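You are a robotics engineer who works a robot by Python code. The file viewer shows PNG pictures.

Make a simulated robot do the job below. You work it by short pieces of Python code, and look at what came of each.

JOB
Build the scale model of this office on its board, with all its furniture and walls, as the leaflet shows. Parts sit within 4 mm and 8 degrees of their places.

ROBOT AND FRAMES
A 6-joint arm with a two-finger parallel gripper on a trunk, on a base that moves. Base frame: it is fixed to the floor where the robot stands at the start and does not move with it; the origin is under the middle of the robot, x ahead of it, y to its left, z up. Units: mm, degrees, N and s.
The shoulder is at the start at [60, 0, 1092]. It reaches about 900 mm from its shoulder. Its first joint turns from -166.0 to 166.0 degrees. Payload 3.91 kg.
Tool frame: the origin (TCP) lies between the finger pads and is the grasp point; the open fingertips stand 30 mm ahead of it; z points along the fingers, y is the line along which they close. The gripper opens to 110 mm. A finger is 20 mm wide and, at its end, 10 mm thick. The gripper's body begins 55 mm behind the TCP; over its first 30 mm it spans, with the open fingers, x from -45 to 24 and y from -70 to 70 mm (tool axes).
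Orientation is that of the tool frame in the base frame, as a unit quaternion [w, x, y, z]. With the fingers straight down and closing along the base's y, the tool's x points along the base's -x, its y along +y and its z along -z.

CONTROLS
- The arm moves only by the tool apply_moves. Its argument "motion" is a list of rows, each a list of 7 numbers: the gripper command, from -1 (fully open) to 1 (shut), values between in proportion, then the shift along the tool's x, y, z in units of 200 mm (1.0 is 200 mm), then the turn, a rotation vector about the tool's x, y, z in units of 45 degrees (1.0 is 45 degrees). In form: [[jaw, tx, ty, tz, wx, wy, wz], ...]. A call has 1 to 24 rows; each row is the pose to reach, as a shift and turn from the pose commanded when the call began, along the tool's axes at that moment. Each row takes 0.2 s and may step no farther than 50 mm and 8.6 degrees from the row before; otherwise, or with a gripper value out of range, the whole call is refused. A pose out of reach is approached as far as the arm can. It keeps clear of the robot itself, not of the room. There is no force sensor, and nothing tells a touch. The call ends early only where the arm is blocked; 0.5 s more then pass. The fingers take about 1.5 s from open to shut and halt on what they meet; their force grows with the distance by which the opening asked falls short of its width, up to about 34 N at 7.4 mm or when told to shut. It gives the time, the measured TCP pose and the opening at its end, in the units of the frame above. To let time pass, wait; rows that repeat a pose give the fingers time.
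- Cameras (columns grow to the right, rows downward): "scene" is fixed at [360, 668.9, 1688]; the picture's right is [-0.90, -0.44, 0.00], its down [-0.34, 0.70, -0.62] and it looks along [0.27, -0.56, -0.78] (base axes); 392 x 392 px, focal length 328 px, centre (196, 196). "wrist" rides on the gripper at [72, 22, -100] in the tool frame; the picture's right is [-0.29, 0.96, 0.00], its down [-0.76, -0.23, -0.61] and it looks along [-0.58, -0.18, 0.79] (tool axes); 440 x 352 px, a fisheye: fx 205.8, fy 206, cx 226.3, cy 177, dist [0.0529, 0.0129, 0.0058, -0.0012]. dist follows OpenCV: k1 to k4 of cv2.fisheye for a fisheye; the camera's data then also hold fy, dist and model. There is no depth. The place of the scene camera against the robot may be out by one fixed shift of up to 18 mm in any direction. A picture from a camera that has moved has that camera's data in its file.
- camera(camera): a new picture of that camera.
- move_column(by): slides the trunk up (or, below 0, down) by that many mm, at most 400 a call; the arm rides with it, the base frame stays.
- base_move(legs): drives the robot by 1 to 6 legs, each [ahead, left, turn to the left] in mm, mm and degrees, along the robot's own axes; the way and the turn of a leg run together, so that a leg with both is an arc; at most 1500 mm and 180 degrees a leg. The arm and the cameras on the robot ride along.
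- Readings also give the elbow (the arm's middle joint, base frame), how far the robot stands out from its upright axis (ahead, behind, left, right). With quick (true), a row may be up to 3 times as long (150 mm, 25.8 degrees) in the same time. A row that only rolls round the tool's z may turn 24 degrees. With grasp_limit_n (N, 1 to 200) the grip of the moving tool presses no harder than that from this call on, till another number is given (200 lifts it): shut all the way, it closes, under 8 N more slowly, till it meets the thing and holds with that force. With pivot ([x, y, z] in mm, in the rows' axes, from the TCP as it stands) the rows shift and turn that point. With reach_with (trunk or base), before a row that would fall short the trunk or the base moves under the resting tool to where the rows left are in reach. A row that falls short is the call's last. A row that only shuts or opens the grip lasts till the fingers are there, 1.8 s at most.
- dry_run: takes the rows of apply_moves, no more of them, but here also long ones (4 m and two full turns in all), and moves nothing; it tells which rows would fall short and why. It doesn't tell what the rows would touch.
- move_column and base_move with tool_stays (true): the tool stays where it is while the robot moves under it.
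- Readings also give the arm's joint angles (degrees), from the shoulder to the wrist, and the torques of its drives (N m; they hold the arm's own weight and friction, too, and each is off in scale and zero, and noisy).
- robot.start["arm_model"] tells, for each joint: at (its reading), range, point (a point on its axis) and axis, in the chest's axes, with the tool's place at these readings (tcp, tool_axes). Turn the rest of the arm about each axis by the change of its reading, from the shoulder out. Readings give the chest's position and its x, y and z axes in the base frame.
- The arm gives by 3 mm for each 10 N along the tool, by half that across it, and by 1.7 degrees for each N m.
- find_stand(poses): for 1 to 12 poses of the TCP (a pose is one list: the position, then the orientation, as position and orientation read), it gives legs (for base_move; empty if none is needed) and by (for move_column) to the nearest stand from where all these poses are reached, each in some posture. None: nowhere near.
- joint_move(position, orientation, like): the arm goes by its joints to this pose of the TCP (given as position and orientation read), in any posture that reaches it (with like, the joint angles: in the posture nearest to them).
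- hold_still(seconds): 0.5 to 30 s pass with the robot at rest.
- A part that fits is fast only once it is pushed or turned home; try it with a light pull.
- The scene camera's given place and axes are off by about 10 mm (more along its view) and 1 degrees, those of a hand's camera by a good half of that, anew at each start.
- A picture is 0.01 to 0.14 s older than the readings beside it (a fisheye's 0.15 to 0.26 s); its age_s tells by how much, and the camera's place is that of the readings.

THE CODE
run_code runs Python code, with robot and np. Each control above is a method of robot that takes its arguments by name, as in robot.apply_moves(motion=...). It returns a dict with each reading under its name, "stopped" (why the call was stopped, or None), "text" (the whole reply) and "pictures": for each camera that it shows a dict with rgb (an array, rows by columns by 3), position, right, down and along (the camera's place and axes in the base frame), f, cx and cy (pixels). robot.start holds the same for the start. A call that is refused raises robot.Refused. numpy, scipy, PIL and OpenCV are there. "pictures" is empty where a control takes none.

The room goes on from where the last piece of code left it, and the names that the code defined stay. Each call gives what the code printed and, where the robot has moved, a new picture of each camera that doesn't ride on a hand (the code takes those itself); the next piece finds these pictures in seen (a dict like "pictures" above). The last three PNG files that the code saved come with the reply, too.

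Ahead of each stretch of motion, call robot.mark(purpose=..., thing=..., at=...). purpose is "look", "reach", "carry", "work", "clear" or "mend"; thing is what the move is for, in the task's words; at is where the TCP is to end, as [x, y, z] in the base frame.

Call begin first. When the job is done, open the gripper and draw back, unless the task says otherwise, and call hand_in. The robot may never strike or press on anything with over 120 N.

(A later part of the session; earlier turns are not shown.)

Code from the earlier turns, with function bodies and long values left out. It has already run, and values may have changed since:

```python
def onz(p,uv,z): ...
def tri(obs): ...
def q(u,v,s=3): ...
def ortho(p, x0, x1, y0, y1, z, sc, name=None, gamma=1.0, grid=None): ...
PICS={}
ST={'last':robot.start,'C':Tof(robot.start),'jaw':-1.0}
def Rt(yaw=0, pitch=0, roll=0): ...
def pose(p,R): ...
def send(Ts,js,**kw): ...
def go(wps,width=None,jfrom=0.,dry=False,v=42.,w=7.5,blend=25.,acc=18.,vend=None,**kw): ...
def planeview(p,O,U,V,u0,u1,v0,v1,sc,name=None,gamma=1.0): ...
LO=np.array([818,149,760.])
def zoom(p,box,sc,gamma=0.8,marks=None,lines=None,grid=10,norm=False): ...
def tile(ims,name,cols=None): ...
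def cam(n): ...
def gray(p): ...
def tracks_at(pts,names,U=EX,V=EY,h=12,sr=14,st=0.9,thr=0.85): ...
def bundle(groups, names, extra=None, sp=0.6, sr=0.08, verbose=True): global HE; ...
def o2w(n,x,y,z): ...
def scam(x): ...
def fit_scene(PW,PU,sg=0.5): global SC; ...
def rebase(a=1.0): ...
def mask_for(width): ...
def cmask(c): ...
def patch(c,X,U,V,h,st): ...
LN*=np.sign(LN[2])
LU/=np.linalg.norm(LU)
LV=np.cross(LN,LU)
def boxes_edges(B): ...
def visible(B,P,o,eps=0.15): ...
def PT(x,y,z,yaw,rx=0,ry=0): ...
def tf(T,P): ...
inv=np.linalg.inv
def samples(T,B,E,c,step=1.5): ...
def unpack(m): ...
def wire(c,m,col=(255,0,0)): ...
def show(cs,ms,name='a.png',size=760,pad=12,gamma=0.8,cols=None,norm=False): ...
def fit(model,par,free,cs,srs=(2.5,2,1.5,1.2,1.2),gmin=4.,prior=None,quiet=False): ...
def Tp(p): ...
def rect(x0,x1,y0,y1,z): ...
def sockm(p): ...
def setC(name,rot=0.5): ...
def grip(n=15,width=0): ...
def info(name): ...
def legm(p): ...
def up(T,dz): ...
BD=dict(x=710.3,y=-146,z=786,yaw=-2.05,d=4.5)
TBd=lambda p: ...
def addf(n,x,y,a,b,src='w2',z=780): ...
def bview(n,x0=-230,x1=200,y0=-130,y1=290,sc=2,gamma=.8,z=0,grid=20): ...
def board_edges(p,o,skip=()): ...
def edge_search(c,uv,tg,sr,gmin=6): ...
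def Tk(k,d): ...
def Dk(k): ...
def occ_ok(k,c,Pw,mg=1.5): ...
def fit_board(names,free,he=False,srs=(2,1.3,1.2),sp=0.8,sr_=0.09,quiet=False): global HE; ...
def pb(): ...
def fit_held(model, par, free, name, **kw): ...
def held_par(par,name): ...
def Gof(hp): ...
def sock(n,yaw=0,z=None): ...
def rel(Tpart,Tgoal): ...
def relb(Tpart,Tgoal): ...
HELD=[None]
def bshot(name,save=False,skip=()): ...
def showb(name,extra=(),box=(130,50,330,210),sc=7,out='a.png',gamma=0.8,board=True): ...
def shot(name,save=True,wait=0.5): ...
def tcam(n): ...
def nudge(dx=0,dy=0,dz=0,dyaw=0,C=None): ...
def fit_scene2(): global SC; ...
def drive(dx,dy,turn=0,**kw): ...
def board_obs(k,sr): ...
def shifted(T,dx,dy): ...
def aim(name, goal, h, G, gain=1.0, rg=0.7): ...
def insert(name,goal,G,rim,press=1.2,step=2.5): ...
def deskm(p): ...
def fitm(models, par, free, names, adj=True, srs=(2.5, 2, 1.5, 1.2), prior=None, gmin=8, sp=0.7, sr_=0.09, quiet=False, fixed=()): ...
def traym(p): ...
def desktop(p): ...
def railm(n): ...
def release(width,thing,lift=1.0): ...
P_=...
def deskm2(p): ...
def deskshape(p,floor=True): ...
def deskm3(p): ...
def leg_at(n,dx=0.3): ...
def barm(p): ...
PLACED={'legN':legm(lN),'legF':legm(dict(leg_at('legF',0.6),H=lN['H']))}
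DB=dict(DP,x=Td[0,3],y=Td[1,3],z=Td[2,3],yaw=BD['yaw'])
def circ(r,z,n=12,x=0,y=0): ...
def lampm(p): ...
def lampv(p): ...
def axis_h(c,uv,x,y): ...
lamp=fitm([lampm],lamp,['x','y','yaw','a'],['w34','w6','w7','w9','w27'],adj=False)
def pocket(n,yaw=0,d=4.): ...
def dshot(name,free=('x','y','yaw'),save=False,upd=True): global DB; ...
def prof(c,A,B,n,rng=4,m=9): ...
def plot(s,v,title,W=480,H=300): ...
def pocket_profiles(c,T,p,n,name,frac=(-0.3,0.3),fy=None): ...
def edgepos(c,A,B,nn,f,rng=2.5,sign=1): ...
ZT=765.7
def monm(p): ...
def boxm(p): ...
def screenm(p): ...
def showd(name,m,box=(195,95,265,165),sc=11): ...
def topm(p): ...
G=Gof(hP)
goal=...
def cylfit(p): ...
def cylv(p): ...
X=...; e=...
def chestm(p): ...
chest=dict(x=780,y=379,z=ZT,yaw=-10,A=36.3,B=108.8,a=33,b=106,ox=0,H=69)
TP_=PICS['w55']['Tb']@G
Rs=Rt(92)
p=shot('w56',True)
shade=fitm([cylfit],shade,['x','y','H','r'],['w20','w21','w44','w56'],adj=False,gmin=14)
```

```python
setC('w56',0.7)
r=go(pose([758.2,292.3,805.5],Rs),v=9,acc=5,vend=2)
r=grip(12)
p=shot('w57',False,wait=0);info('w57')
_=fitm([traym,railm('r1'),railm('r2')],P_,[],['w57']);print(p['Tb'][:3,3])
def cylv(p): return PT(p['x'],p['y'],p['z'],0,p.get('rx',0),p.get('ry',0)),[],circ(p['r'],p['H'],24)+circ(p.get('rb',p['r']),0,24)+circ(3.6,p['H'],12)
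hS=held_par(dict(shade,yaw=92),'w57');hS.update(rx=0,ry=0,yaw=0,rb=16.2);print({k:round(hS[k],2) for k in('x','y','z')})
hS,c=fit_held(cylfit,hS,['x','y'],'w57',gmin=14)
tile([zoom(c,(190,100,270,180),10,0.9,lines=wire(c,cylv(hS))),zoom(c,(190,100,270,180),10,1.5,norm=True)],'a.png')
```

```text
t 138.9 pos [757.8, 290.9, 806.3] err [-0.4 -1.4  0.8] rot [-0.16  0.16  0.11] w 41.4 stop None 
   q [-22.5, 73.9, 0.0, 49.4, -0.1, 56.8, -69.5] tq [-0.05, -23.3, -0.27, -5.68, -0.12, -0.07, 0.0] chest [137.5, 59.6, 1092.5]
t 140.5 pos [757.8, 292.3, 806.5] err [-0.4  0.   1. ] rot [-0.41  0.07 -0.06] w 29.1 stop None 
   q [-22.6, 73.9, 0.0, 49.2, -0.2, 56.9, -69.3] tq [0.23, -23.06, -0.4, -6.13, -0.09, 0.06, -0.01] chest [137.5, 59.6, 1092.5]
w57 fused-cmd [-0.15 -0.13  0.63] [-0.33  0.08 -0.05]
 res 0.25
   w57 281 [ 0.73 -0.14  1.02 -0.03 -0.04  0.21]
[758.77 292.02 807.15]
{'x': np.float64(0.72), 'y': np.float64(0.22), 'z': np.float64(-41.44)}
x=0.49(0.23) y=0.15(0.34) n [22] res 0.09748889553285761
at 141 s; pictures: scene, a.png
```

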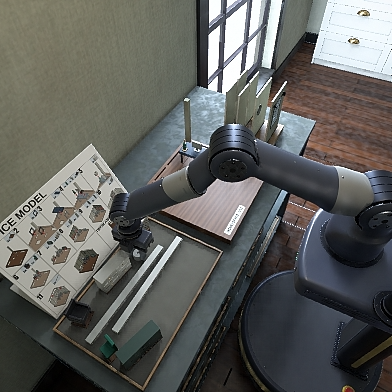

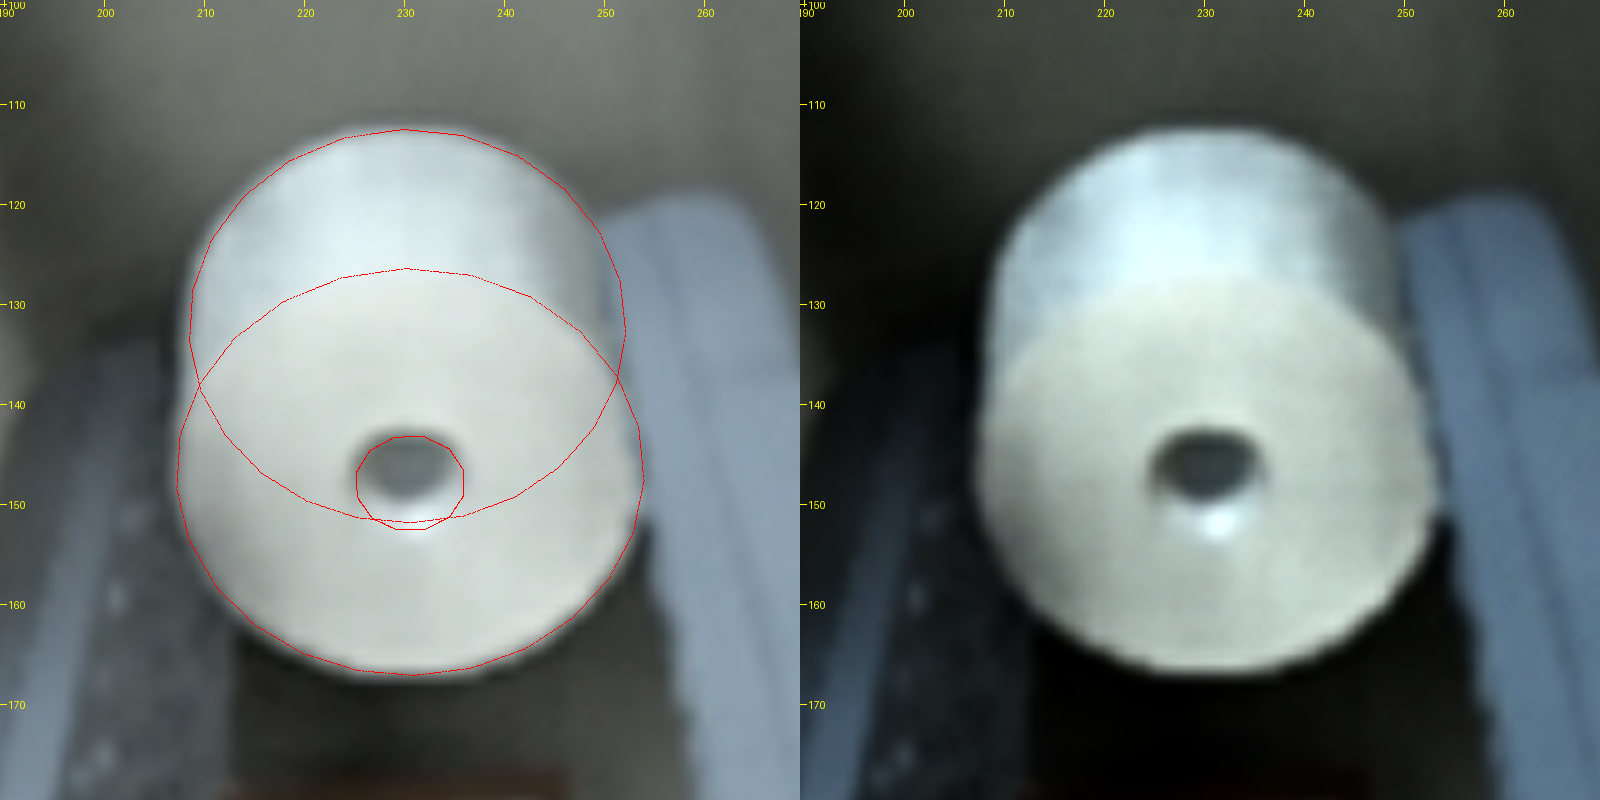

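```python
hS.update(x=0.55,y=-0.2,z=-41.2);G=Gof(hS);HELD[0]=(G,[(-15,15,-15,15,0,22)])
pin=Tp(DB)@PT(46.9,13.9,-4+52,0);print(pin[:3,3])
goal=up(pin,-13)
Tv=up(shifted(pin,-50,8),14)@inv(G);print(Tv[:3,3])
setC('w57',0.5)
robot.mark(purpose='carry',thing='lamp shade',at=list((goal@inv(G))[:3,3].round()))
r=go([up(ST['C'],85),pose([750,20,960],Rt(20)),Tv],blend=25,vend=2.5)
p=dshot('w58',('x','y','yaw'),True)
lampB=dict(lamp,a=16.8,h=4,H=38.5,H2=51.5);T=Tp(DB)@PT(46.9,13.9,-4,0);lampB.update(x=T[0,3],y=T[1,3],z=T[2,3],yaw=DB['yaw'])
show(['w58','w47'],lampv(lampB),size=750)
```

```text
[ 813.8  -131.5   900.07]
[ 763.56 -121.57  955.27]
t 144.9 pos [765.2, -121.3, 953.8] err [ 1.64  0.27 -1.47] rot [0.23 0.23 0.18] w 29.1 stop None 
   q [17.7, 58.0, 0.0, 53.4, 0.2, 68.7, -16.0] tq [-0.15, -21.67, -0.28, -6.72, -0.11, -0.04, -0.03] chest [138.4, 58.8, 1092.3]
w58 fused-cmd [ 1.84 -0.44 -2.08] [0.25 0.17 0.17]
  board says [ 0.19  0.17  1.53 -0.13 -0.05 -0.03]
  desk on board [55.65  4.53 63.87  0.    0.   -0.04]
at 145 s; pictures: scene, w58.png, a.png
```

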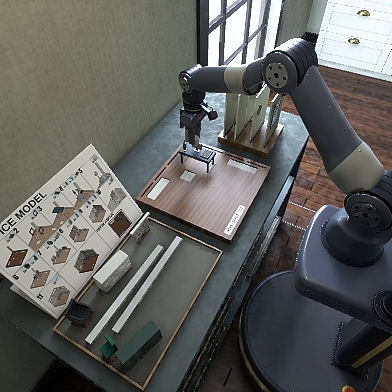

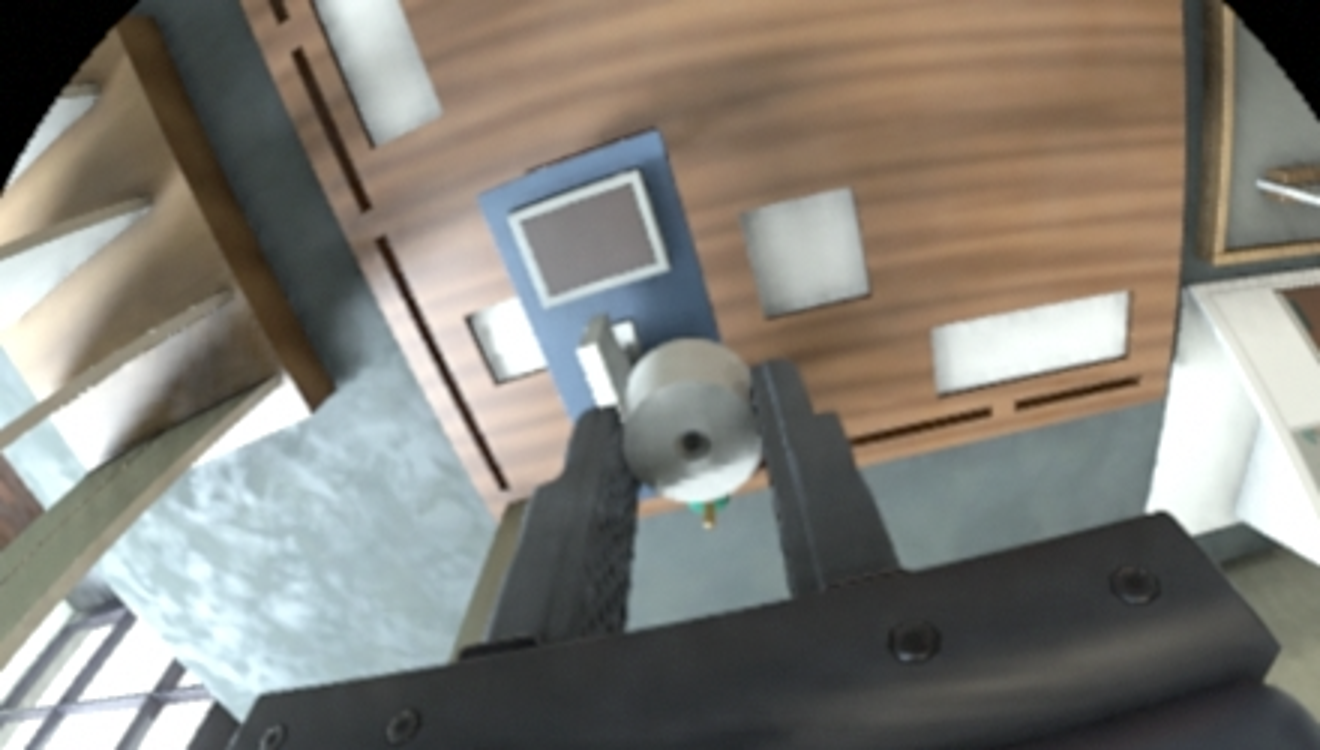

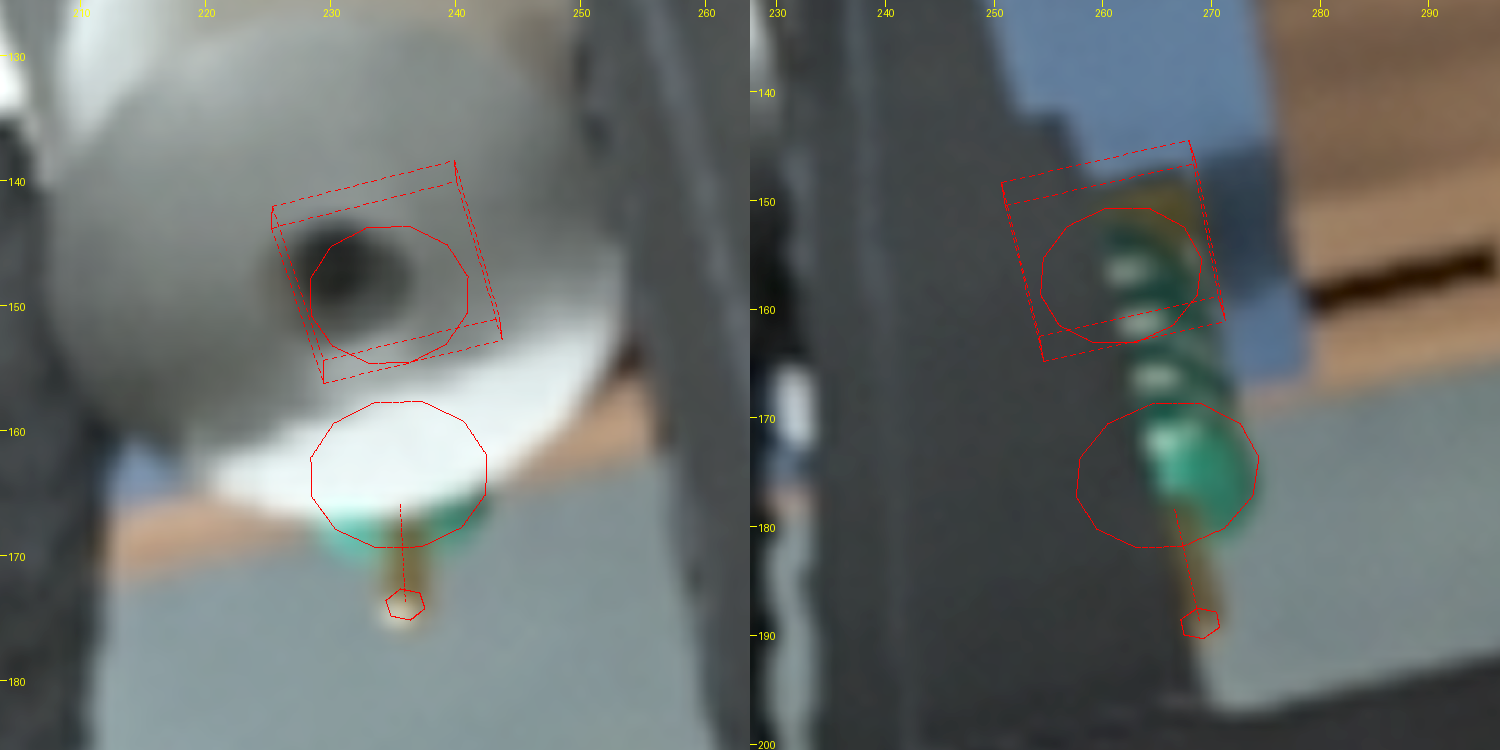

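```python
pin=TBd(BD)@PT(103.0,18.35,111.4,0)
T1=aim('w58',pin,3.5,G)
r=go([up(shifted(T1,-6,1),7),T1],v=16,acc=6,blend=5,vend=1.5)
p=bshot('w59',skip=('legN','legF'));e=relb(p['Tb']@G,pin);print('shade against pin tip',e)
tile([zoom(p,(190,100,270,180),10,0.9,lines=wire(tcam('w59'),cylv(hS))),zoom(p,(190,100,270,180),10,1.0,norm=True)],'a.png')
```

```text
t 148.0 pos [809.9, -133.5, 942.2] err [-1.41 -2.77 -2.65] rot [ 0.2  -0.03  0.1 ] w 29.1 stop None 
   q [17.5, 66.9, 0.0, 37.8, 0.1, 75.2, -15.4] tq [-0.08, -24.03, -0.33, -6.71, -0.06, -0.11, 0.0] chest [138.5, 58.8, 1092.3]
w59 fused-cmd [-1.64 -1.71 -2.94] [ 0.24 -0.06  0.07]
  board says [ 1.42 -0.69  1.33 -0.16 -0.04 -0.09]
shade against pin tip [-2.02 -2.24  2.43  0.   -0.19 -0.09]
at 148 s; pictures: scene, a.png
```

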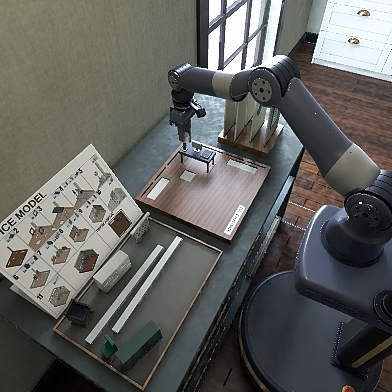

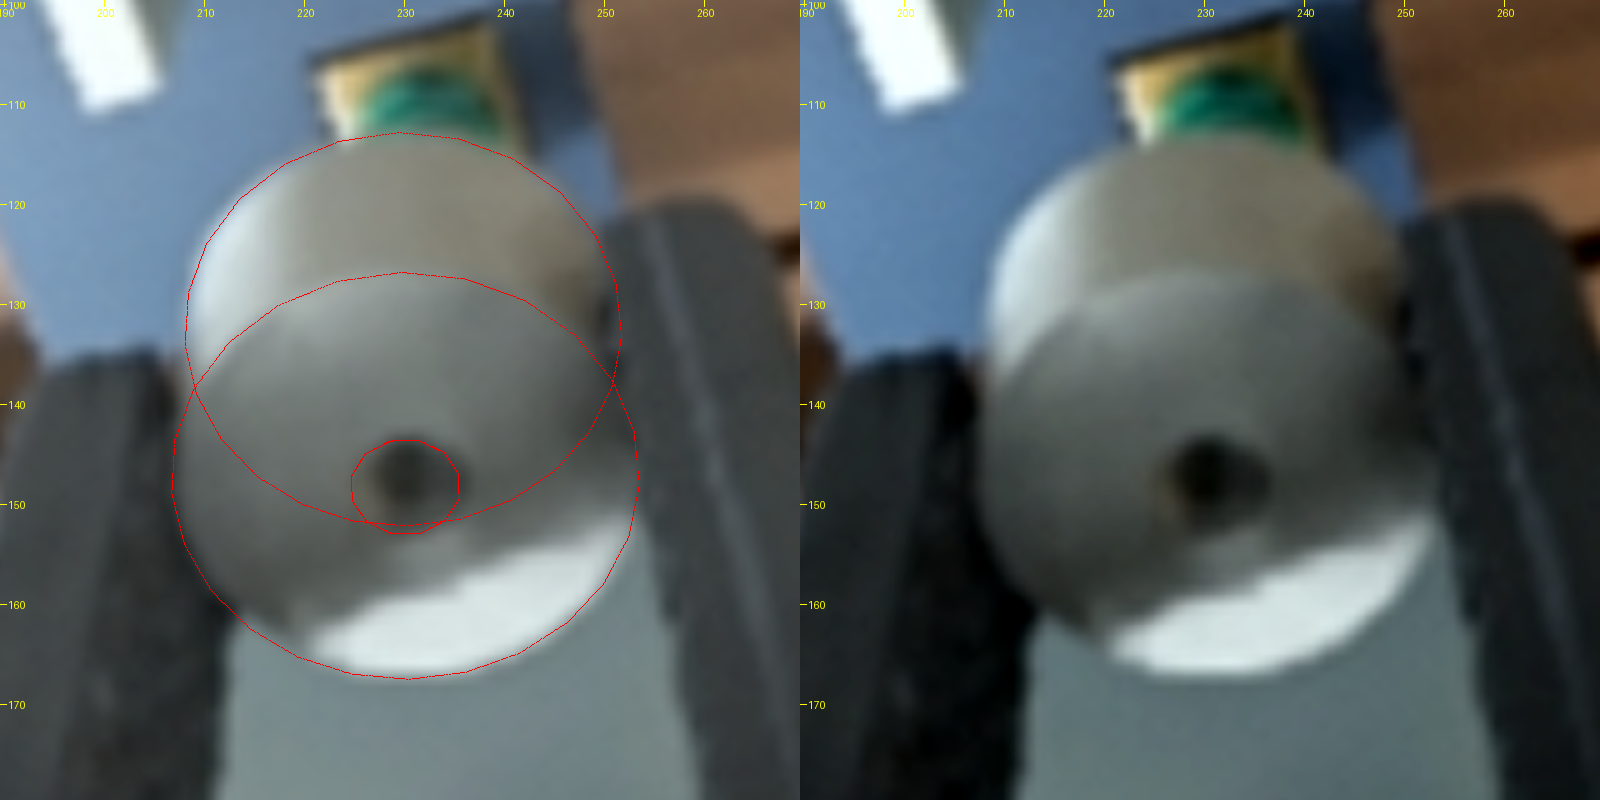

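```python
def plate_check(n):
    c=cam(n);T=TBd(BD)@PT(103.0,18.35,64.0,0);f=lambda v:v[:,0]-0.75*v[:,2]
    a=edgepos(c,tf(T,(-8.35,-5,0))[0],tf(T,(-8.35,5,0))[0],T[:3,0],f)
    b=edgepos(c,tf(T,(-7,-8.35,0))[0],tf(T,(-3,-8.35,0))[0],T[:3,1],f);d=edgepos(c,tf(T,(-7,8.35,0))[0],tf(T,(-3,8.35,0))[0],T[:3,1],f,sign=-1)
    print('plate edges: near',round(a,2),'-y',round(b,2),'+y',round(d,2))
plate_check('w59')
r=go(aim('w59',pin,1.8,G,gain=0.8),v=1.5,acc=3)
p=bshot('w60',skip=('legN','legF'));e=relb(p['Tb']@G,pin);print('shade against pin tip',e);plate_check('w60')
```

```text
plate edges: near 0.03 -y -0.26 +y -0.01
t 149.2 pos [812.6, -129.5, 941.0] err [-0.47 -0.5  -3.22] rot [ 0.2  -0.16  0.03] w 29.1 stop None 
   q [17.2, 67.1, 0.0, 37.5, 0.1, 75.3, -15.1] tq [0.01, -23.33, -0.3, -7.31, -0.1, 0.09, -0.01] chest [138.5, 58.8, 1092.3]
w60 fused-cmd [-0.43 -1.31 -3.45] [ 0.22 -0.21  0.  ]
  board says [ 0.24 -0.14  1.91 -0.12  0.02 -0.08]
shade against pin tip [-0.36  0.53  1.88  0.02 -0.14 -0.09]
plate edges: near -0.02 -y -0.32 +y 0.08
at 150 s; pictures: scene
```

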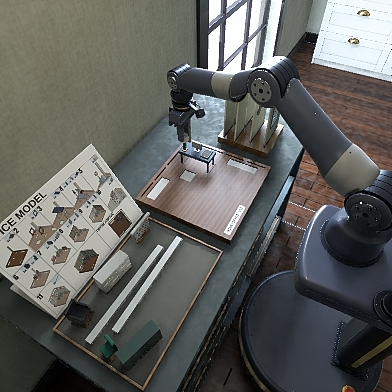

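```python
j=ST['jaw']
r=send([nudge(0.3,-0.5,0),nudge(0.35,-0.55,-1.5),nudge(0.35,-0.55,-3.5),nudge(0.35,-0.55,-6.5)],[j]*4)
p=bshot('w61',skip=('legN','legF'));e=relb(p['Tb']@G,pin);print('shade against pin tip',e,ST['last']['joint torques']);plate_check('w61')
tile([zoom(p,(190,95,270,175),10,0.9,lines=wire(tcam('w61'),cylv(hS)))],'a.png')
```

```text
t 150.7 pos [811.9, -130.2, 936.2] err [-1.5  -0.64 -1.52] rot [ 0.2  -0.05  0.03] w 29.1 stop None 
   q [17.2, 67.7, 0.0, 37.4, 0.1, 74.8, -15.1] tq [0.36, -24.44, -0.23, -6.81, -0.08, -0.1, -0.03] chest [138.5, 58.8, 1092.3]
w61 fused-cmd [-0.46 -0.41 -1.73] [ 0.24 -0.15 -0.03]
  board says [ 0.68 -0.72  0.49 -0.16 -0.02 -0.05]
shade against pin tip [ 0.37  0.29 -4.33 -0.   -0.13 -0.1 ] [0.28, -23.92, -0.24, -7.14, -0.06, -0.01, -0.03]
plate edges: near 0.23 -y 0.05 +y 0.0
at 151 s; pictures: scene, a.png
```

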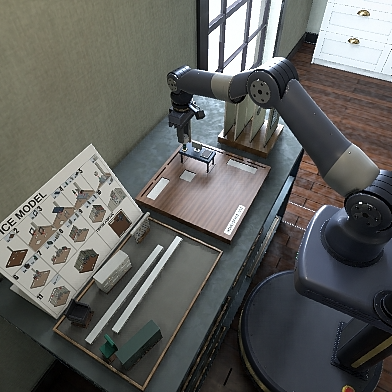

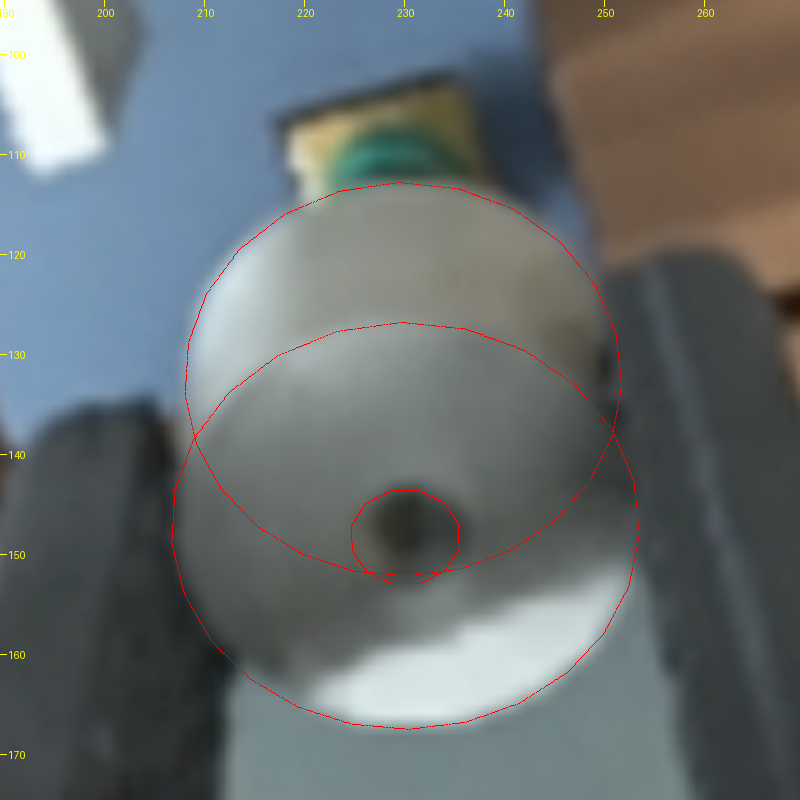

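```python
r=send([nudge(0,-0.1,-z) for z in(2.5,5,7.5,10)],[j]*4)
p=bshot('w62',skip=('legN','legF'));e=relb(p['Tb']@G,pin);print('shade against pin tip',e,ST['last']['joint torques']);plate_check('w62')
tile([zoom(p,(190,95,270,175),10,0.9,lines=wire(tcam('w62'),cylv(hS)))],'a.png')
```

```text
t 152.2 pos [813.0, -130.8, 928.2] err [-0.39 -1.14  0.48] rot [ 0.2  -0.16  0.03] w 29.1 stop None 
   q [17.2, 68.3, 0.0, 37.6, 0.1, 73.9, -15.2] tq [0.2, -21.01, -0.34, -6.03, -0.08, -0.18, -0.03] chest [138.2, 58.9, 1092.4]
w62 fused-cmd [-0.5  -1.27  0.66] [ 0.22 -0.21 -0.02]
  board says [ 0.41 -0.28  0.54 -0.13 -0.01 -0.09]
shade against pin tip [  0.1   -0.23 -11.89   0.01  -0.17  -0.13] [0.05, -21.14, -0.37, -6.0, -0.11, -0.08, -0.03]
plate edges: near 0.53 -y -0.42 +y -0.32
at 153 s; pictures: scene, a.png
```

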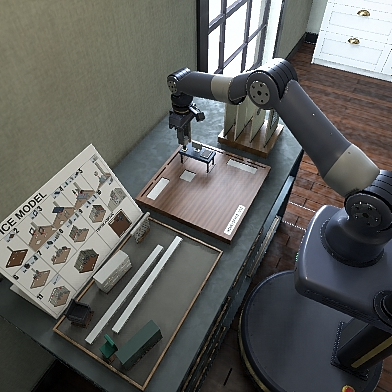

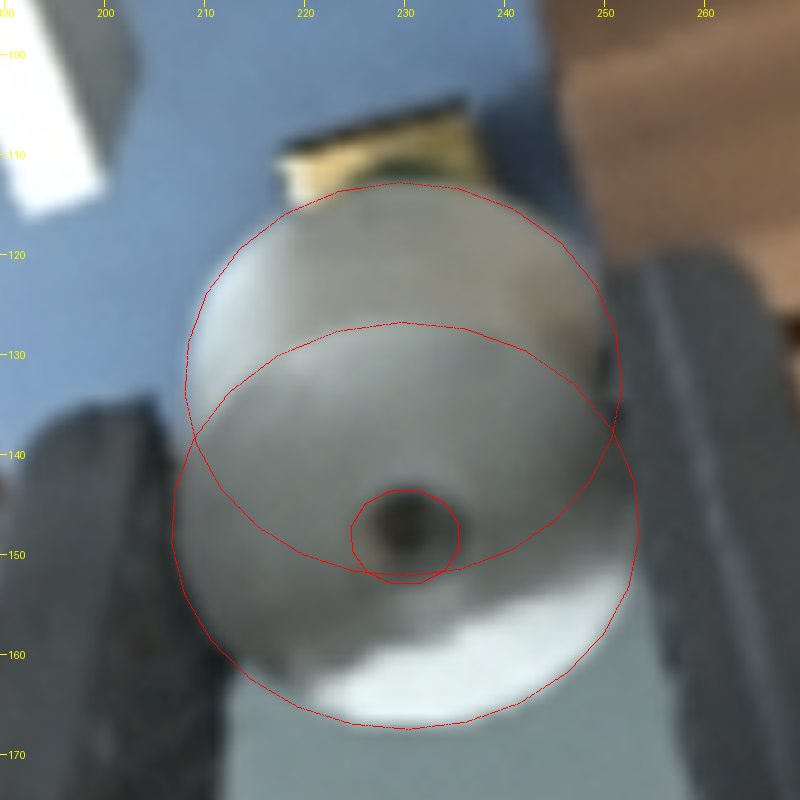

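```python
tile([zoom(PICS['s0'],(58,292,100,334),14,0.55),zoom(PICS['w6'],(285,130,350,195),9,0.55),zoom(PICS['s0'],(92,328,128,366),15,0.6),zoom(PICS['w6'],(298,45,358,110),9,0.7),zoom(PICS['w34'],(322,65,412,158),6.3,0.7),zoom(PICS['w7'],(185,180,235,220),11,0.7)],'a.png',3)
tile([ortho(cam(n),620,860,470,620,ZT+6,3.5,None,0.55,20) for n in ['s0','w6','w34']],'b.png')
planeview(PICS['w56'] and cam('w56'),LO+8*LN*-1,LU,LV,-130,-40,0,100,9,'c.png',0.6)
```

```text
at 153 s; pictures: a.png, b.png, c.png
```

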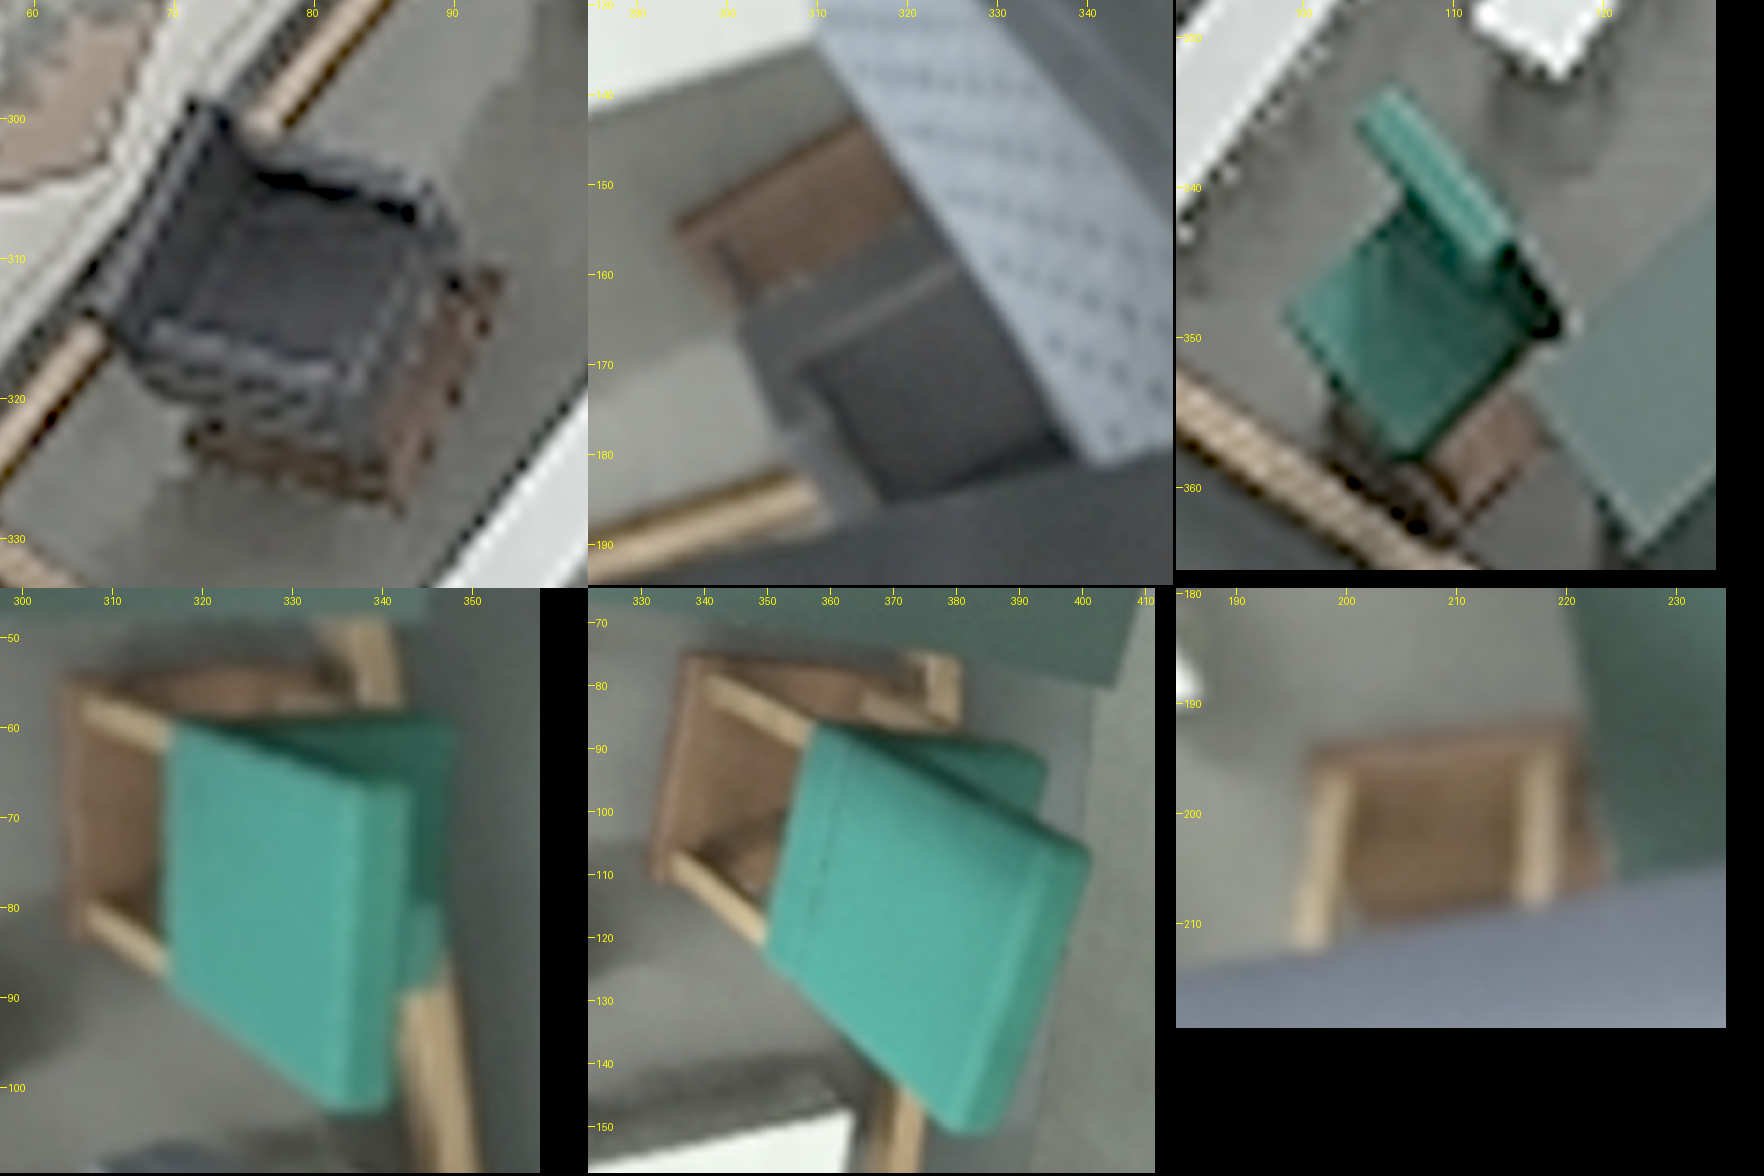

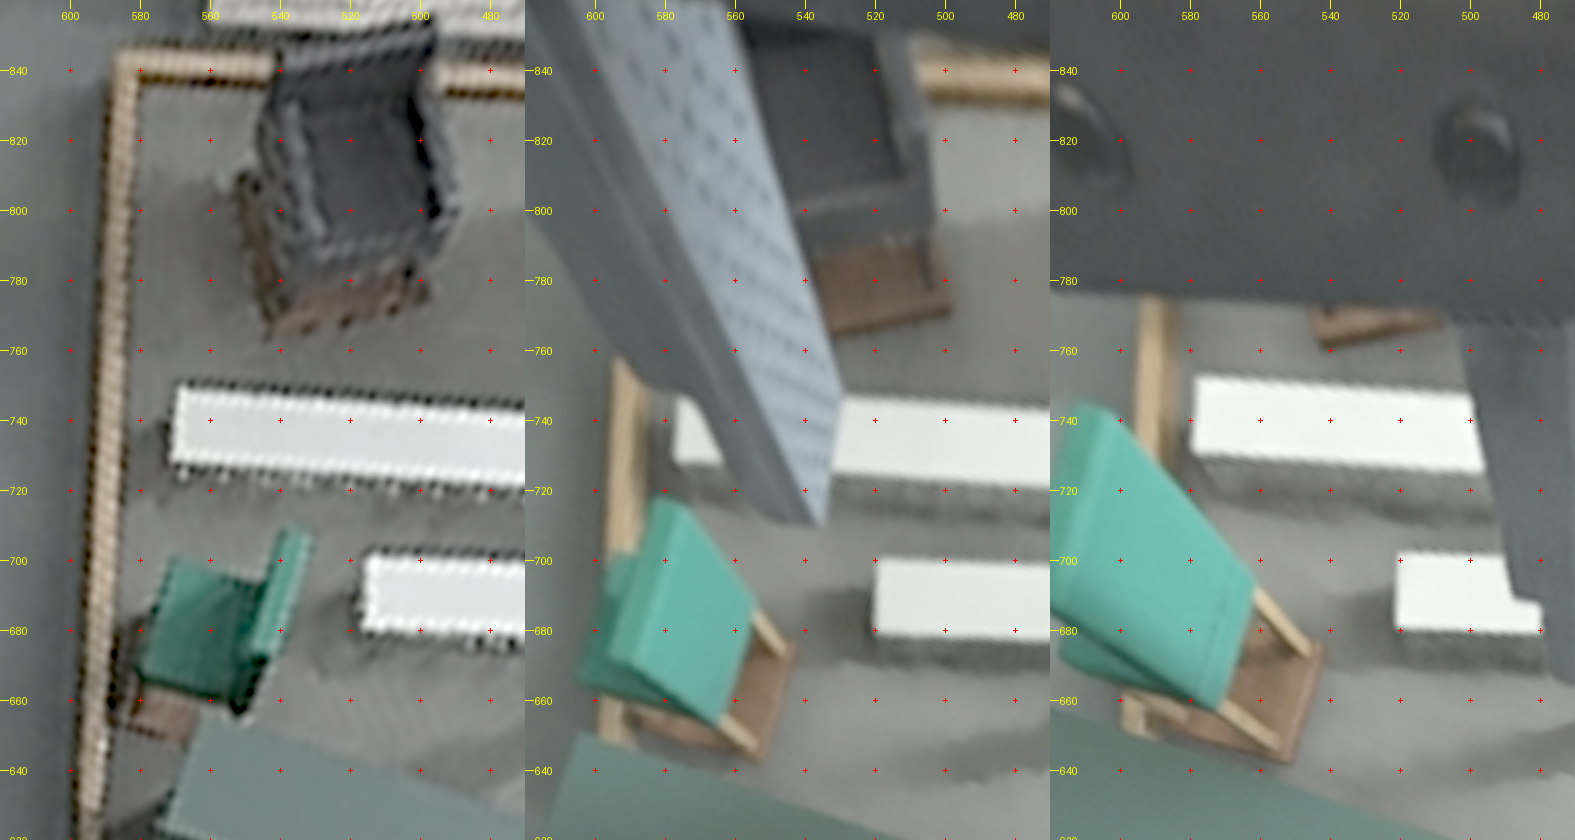

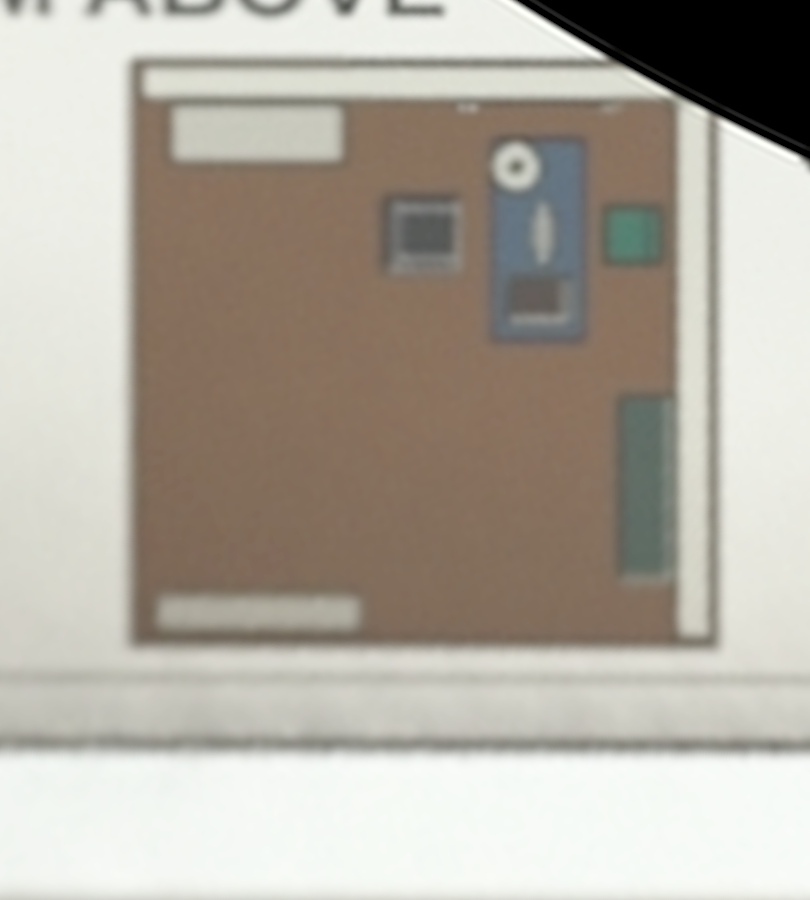

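```python
TS_=PICS['w62']['Tb']@G
setC('w62');ST['C'][2,3]-=2.2
release(44,'lamp shade',2.0)
PLACED['shade']=(TS_,HELD[0][1]);HELD[0]=None
robot.mark(purpose='reach',thing='armchair',at=[790,525,830])
r=go([up(ST['C'],30),pose([770,-30,950],Rt(0)),pose([755,200,935],Rt(5))],width=68,jfrom=1.2,blend=15)
drive(4,110)
T=pose([787,525,895],Rt(11))
go(T,dry=True)
r=go([pose([765,440,925],Rt(9)),T],blend=25,vend=3)
p=shot('w63',True,);info('w63')
_=fitm([traym,railm('r1'),railm('r2')],P_,[],['w63']);print(p['Tb'][:3,3])
```

```text
t 153.4 pos [814.1, -130.9, 927.0] err [ 0.8   0.31 -1.71] rot [0.15 0.06 0.09] w 44.1 stop None 
   q [17.3, 68.4, 0.0, 37.5, 0.1, 74.0, -15.2] tq [0.29, -24.24, -0.31, -6.68, -0.06, -0.06, -0.04] chest [138.5, 58.8, 1092.3]
t 156.1 pos [754.8, 201.2, 932.8] err [-0.2  1.2 -2.2] rot [ 0.1   0.23 -0.19] w 68.6 stop None 
   q [-14.1, 56.7, 0.0, 60.1, 0.3, 63.2, 9.3] tq [0.55, -21.18, -0.34, -6.88, 0.02, 0.06, -0.09] chest [138.9, 59.5, 1091.9]
base None [138.5, 170.7, 0.1] [142.1, 170.3, 1093.1] [1.0, 0.0029, -0.0011] [758.5, 312.8, 933.0]
7 rows every row is in reach
t 161.2 pos [787.9, 523.4, 897.0] err [ 0.9 -1.6  2. ] rot [ 0.02 -0.23 -0.22] w 68.6 stop None 
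   q [-31.0, 80.7, 0.0, 17.5, -0.1, 81.6, 20.4] tq [-0.07, -24.94, -0.32, -7.41, -0.07, 0.07, 0.01] chest [142.2, 170.9, 1093.1]
w63 fused-cmd [ 0.66 -1.55  1.34] [ 0.01 -0.22 -0.21]
 res 0.1
   w63 709 [ 0.29  0.69  1.1   0.04 -0.04  0.06]
[787.95 524.14 897.44]
at 162 s; pictures: scene, w63.png
```

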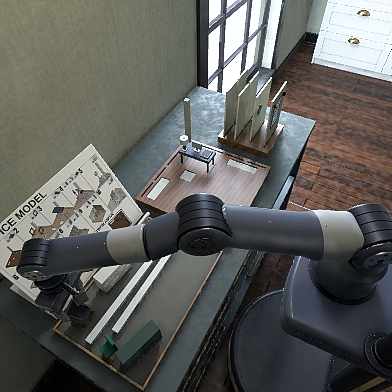

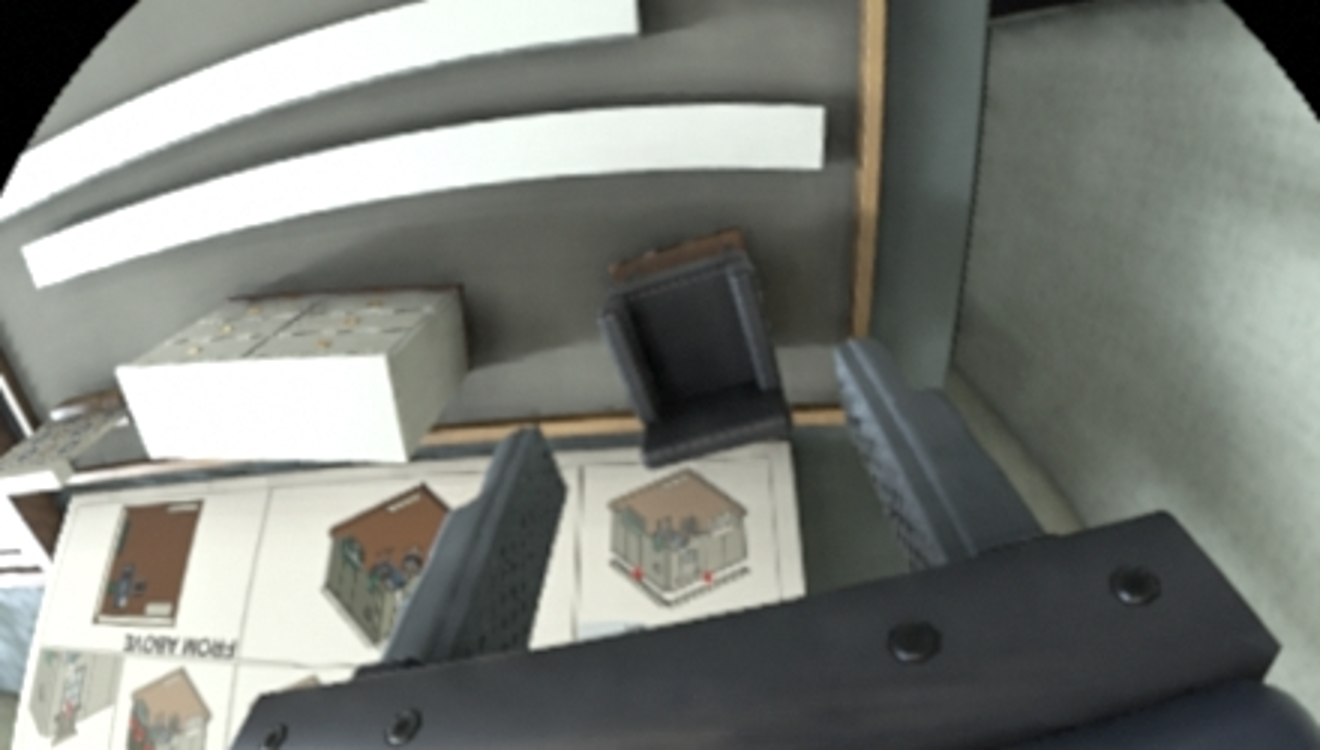

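```python
def armm(p):
    A,B=p['A']/2,p['B']/2;w=p['w']/2
    Bx=[(-A,A,-B,B,0,6),(p['s0'],p['b1'],-w+1,w-1,p['sz0'],p['sz1']),(p['a0'],p['b0'],-w,-w+p['at'],p['sz0'],p['az']),(p['a0'],p['b0'],w-p['at'],w,p['sz0'],p['az']),(p['b0'],p['b1'],-p['bw']/2,p['bw']/2,p['sz0'],p['H'])]
    return Tp(p),Bx
print(onz(cam('w63'),[(203,89.5),(246,77)],ZT+6),onz(cam('w6'),[(294,155)],ZT+6))
arm=dict(x=790,y=525.5,z=ZT,yaw=11,A=47.2,B=48.5,w=46,s0=-22,b0=15,b1=22,sz0=31,sz1=43,a0=-20,at=6,az=57,bw=42,H=73)
show(['w63','w6','s0'],armm(arm),size=600,gamma=0.55)
zoom(PICS['w63'],(190,68,275,165),10,0.5).save('b.png')
```

```text
[[773.84 497.15 771.7 ]
 [764.82 543.99 771.7 ]] [[771.37 497.91 771.7 ]]
at 162 s; pictures: a.png, b.png
```

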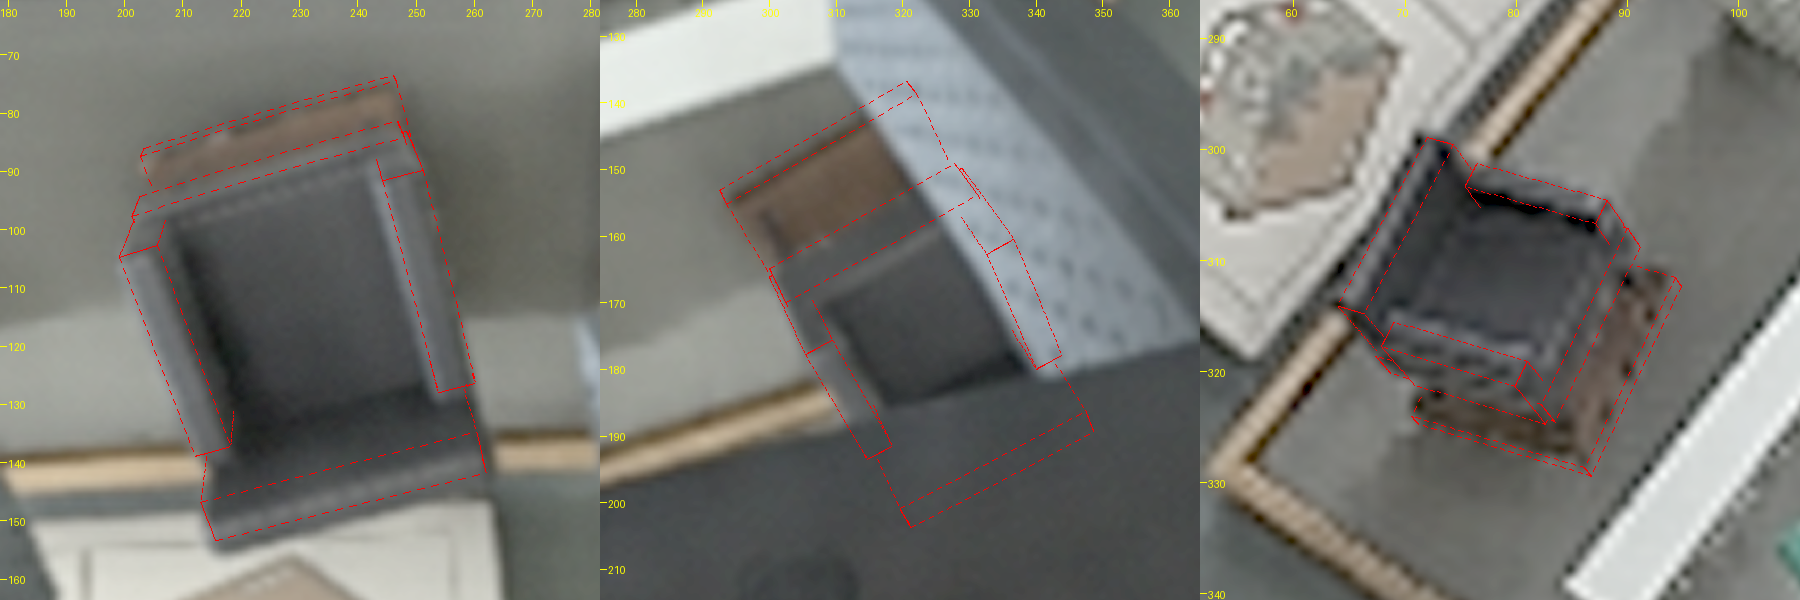

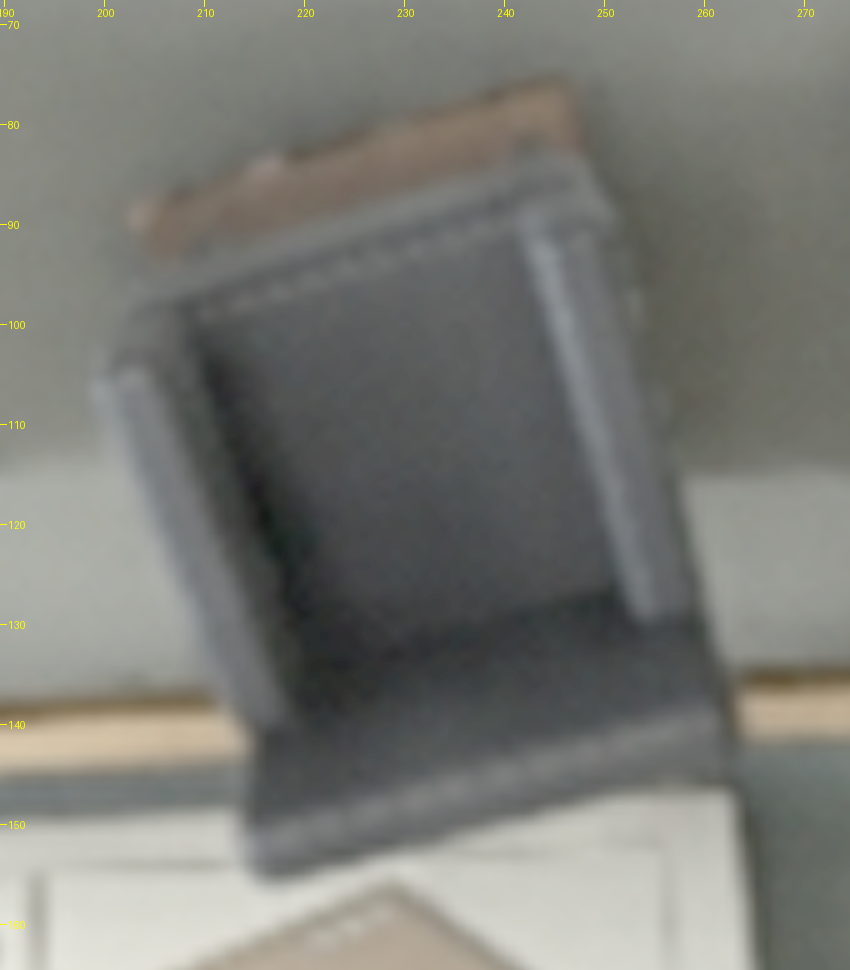

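```python
arm.update(x=791.6,H=74,b1=23,yaw=11.3)
def armfit(p):
    T,B=armm(p);A,Bb=p['A']/2,p['B']/2;w=p['w']/2
    E=[((-A,-Bb,6),(-A,Bb,6)),((p['a0'],-w,p['az']),(p['b0'],-w,p['az'])),((p['a0'],w,p['az']),(p['b0'],w,p['az'])),((p['b1'],-p['bw']/2,p['H']),(p['b1'],p['bw']/2,p['H'])),((-A,-Bb,6),(A,-Bb,6))]
    return T,B,E
arm=fitm([armfit],arm,['x','y','yaw','w','b1'],['w63','w6'],adj=False,gmin=8,srs=(2,1.5))
setC('w63',0.7)
r=go(pose([arm['x']-0.5,arm['y'],828],Rt(arm['yaw'])),width=62,v=18,acc=8,vend=2)
p=shot('w64',False);info('w64')
_=fitm([traym,railm('r1'),railm('r2')],P_,[],['w64']);print(p['Tb'][:3,3])
c=cam('w64');tile([zoom(c,(175,90,290,205),7,0.55,lines=wire(c,armm(arm))),zoom(c,(175,90,290,205),7,0.55)],'a.png');print(tf(inv(p['Tb']),Tp(arm)[:3,3]))
```

```text
x=791.21(0.20) y=525.98(0.11) yaw=10.51(0.48) w=45.43(0.24) b1=23.16(0.27) res 0.36
   w63 64 
   w6 8 
t 163.5 pos [789.3, 524.4, 827.3] err [-1.41 -1.58 -0.7 ] rot [-0.1  -0.12  0.27] w 62.2 stop None 
   q [-31.1, 88.8, 0.0, 12.7, -0.1, 78.4, 20.5] tq [-0.1, -26.13, -0.35, -6.97, -0.07, -0.09, 0.0] chest [142.3, 170.9, 1093.1]
w64 fused-cmd [-1.02 -1.39 -1.55] [-0.11 -0.14  0.28]
 res 0.18
   w64 456 [ 0.3   1.74  0.99  0.08 -0.02  0.1 ]
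[789.99 526.33 827.44]
[[-0.97 -0.51 61.74]]
at 164 s; pictures: scene, a.png
```

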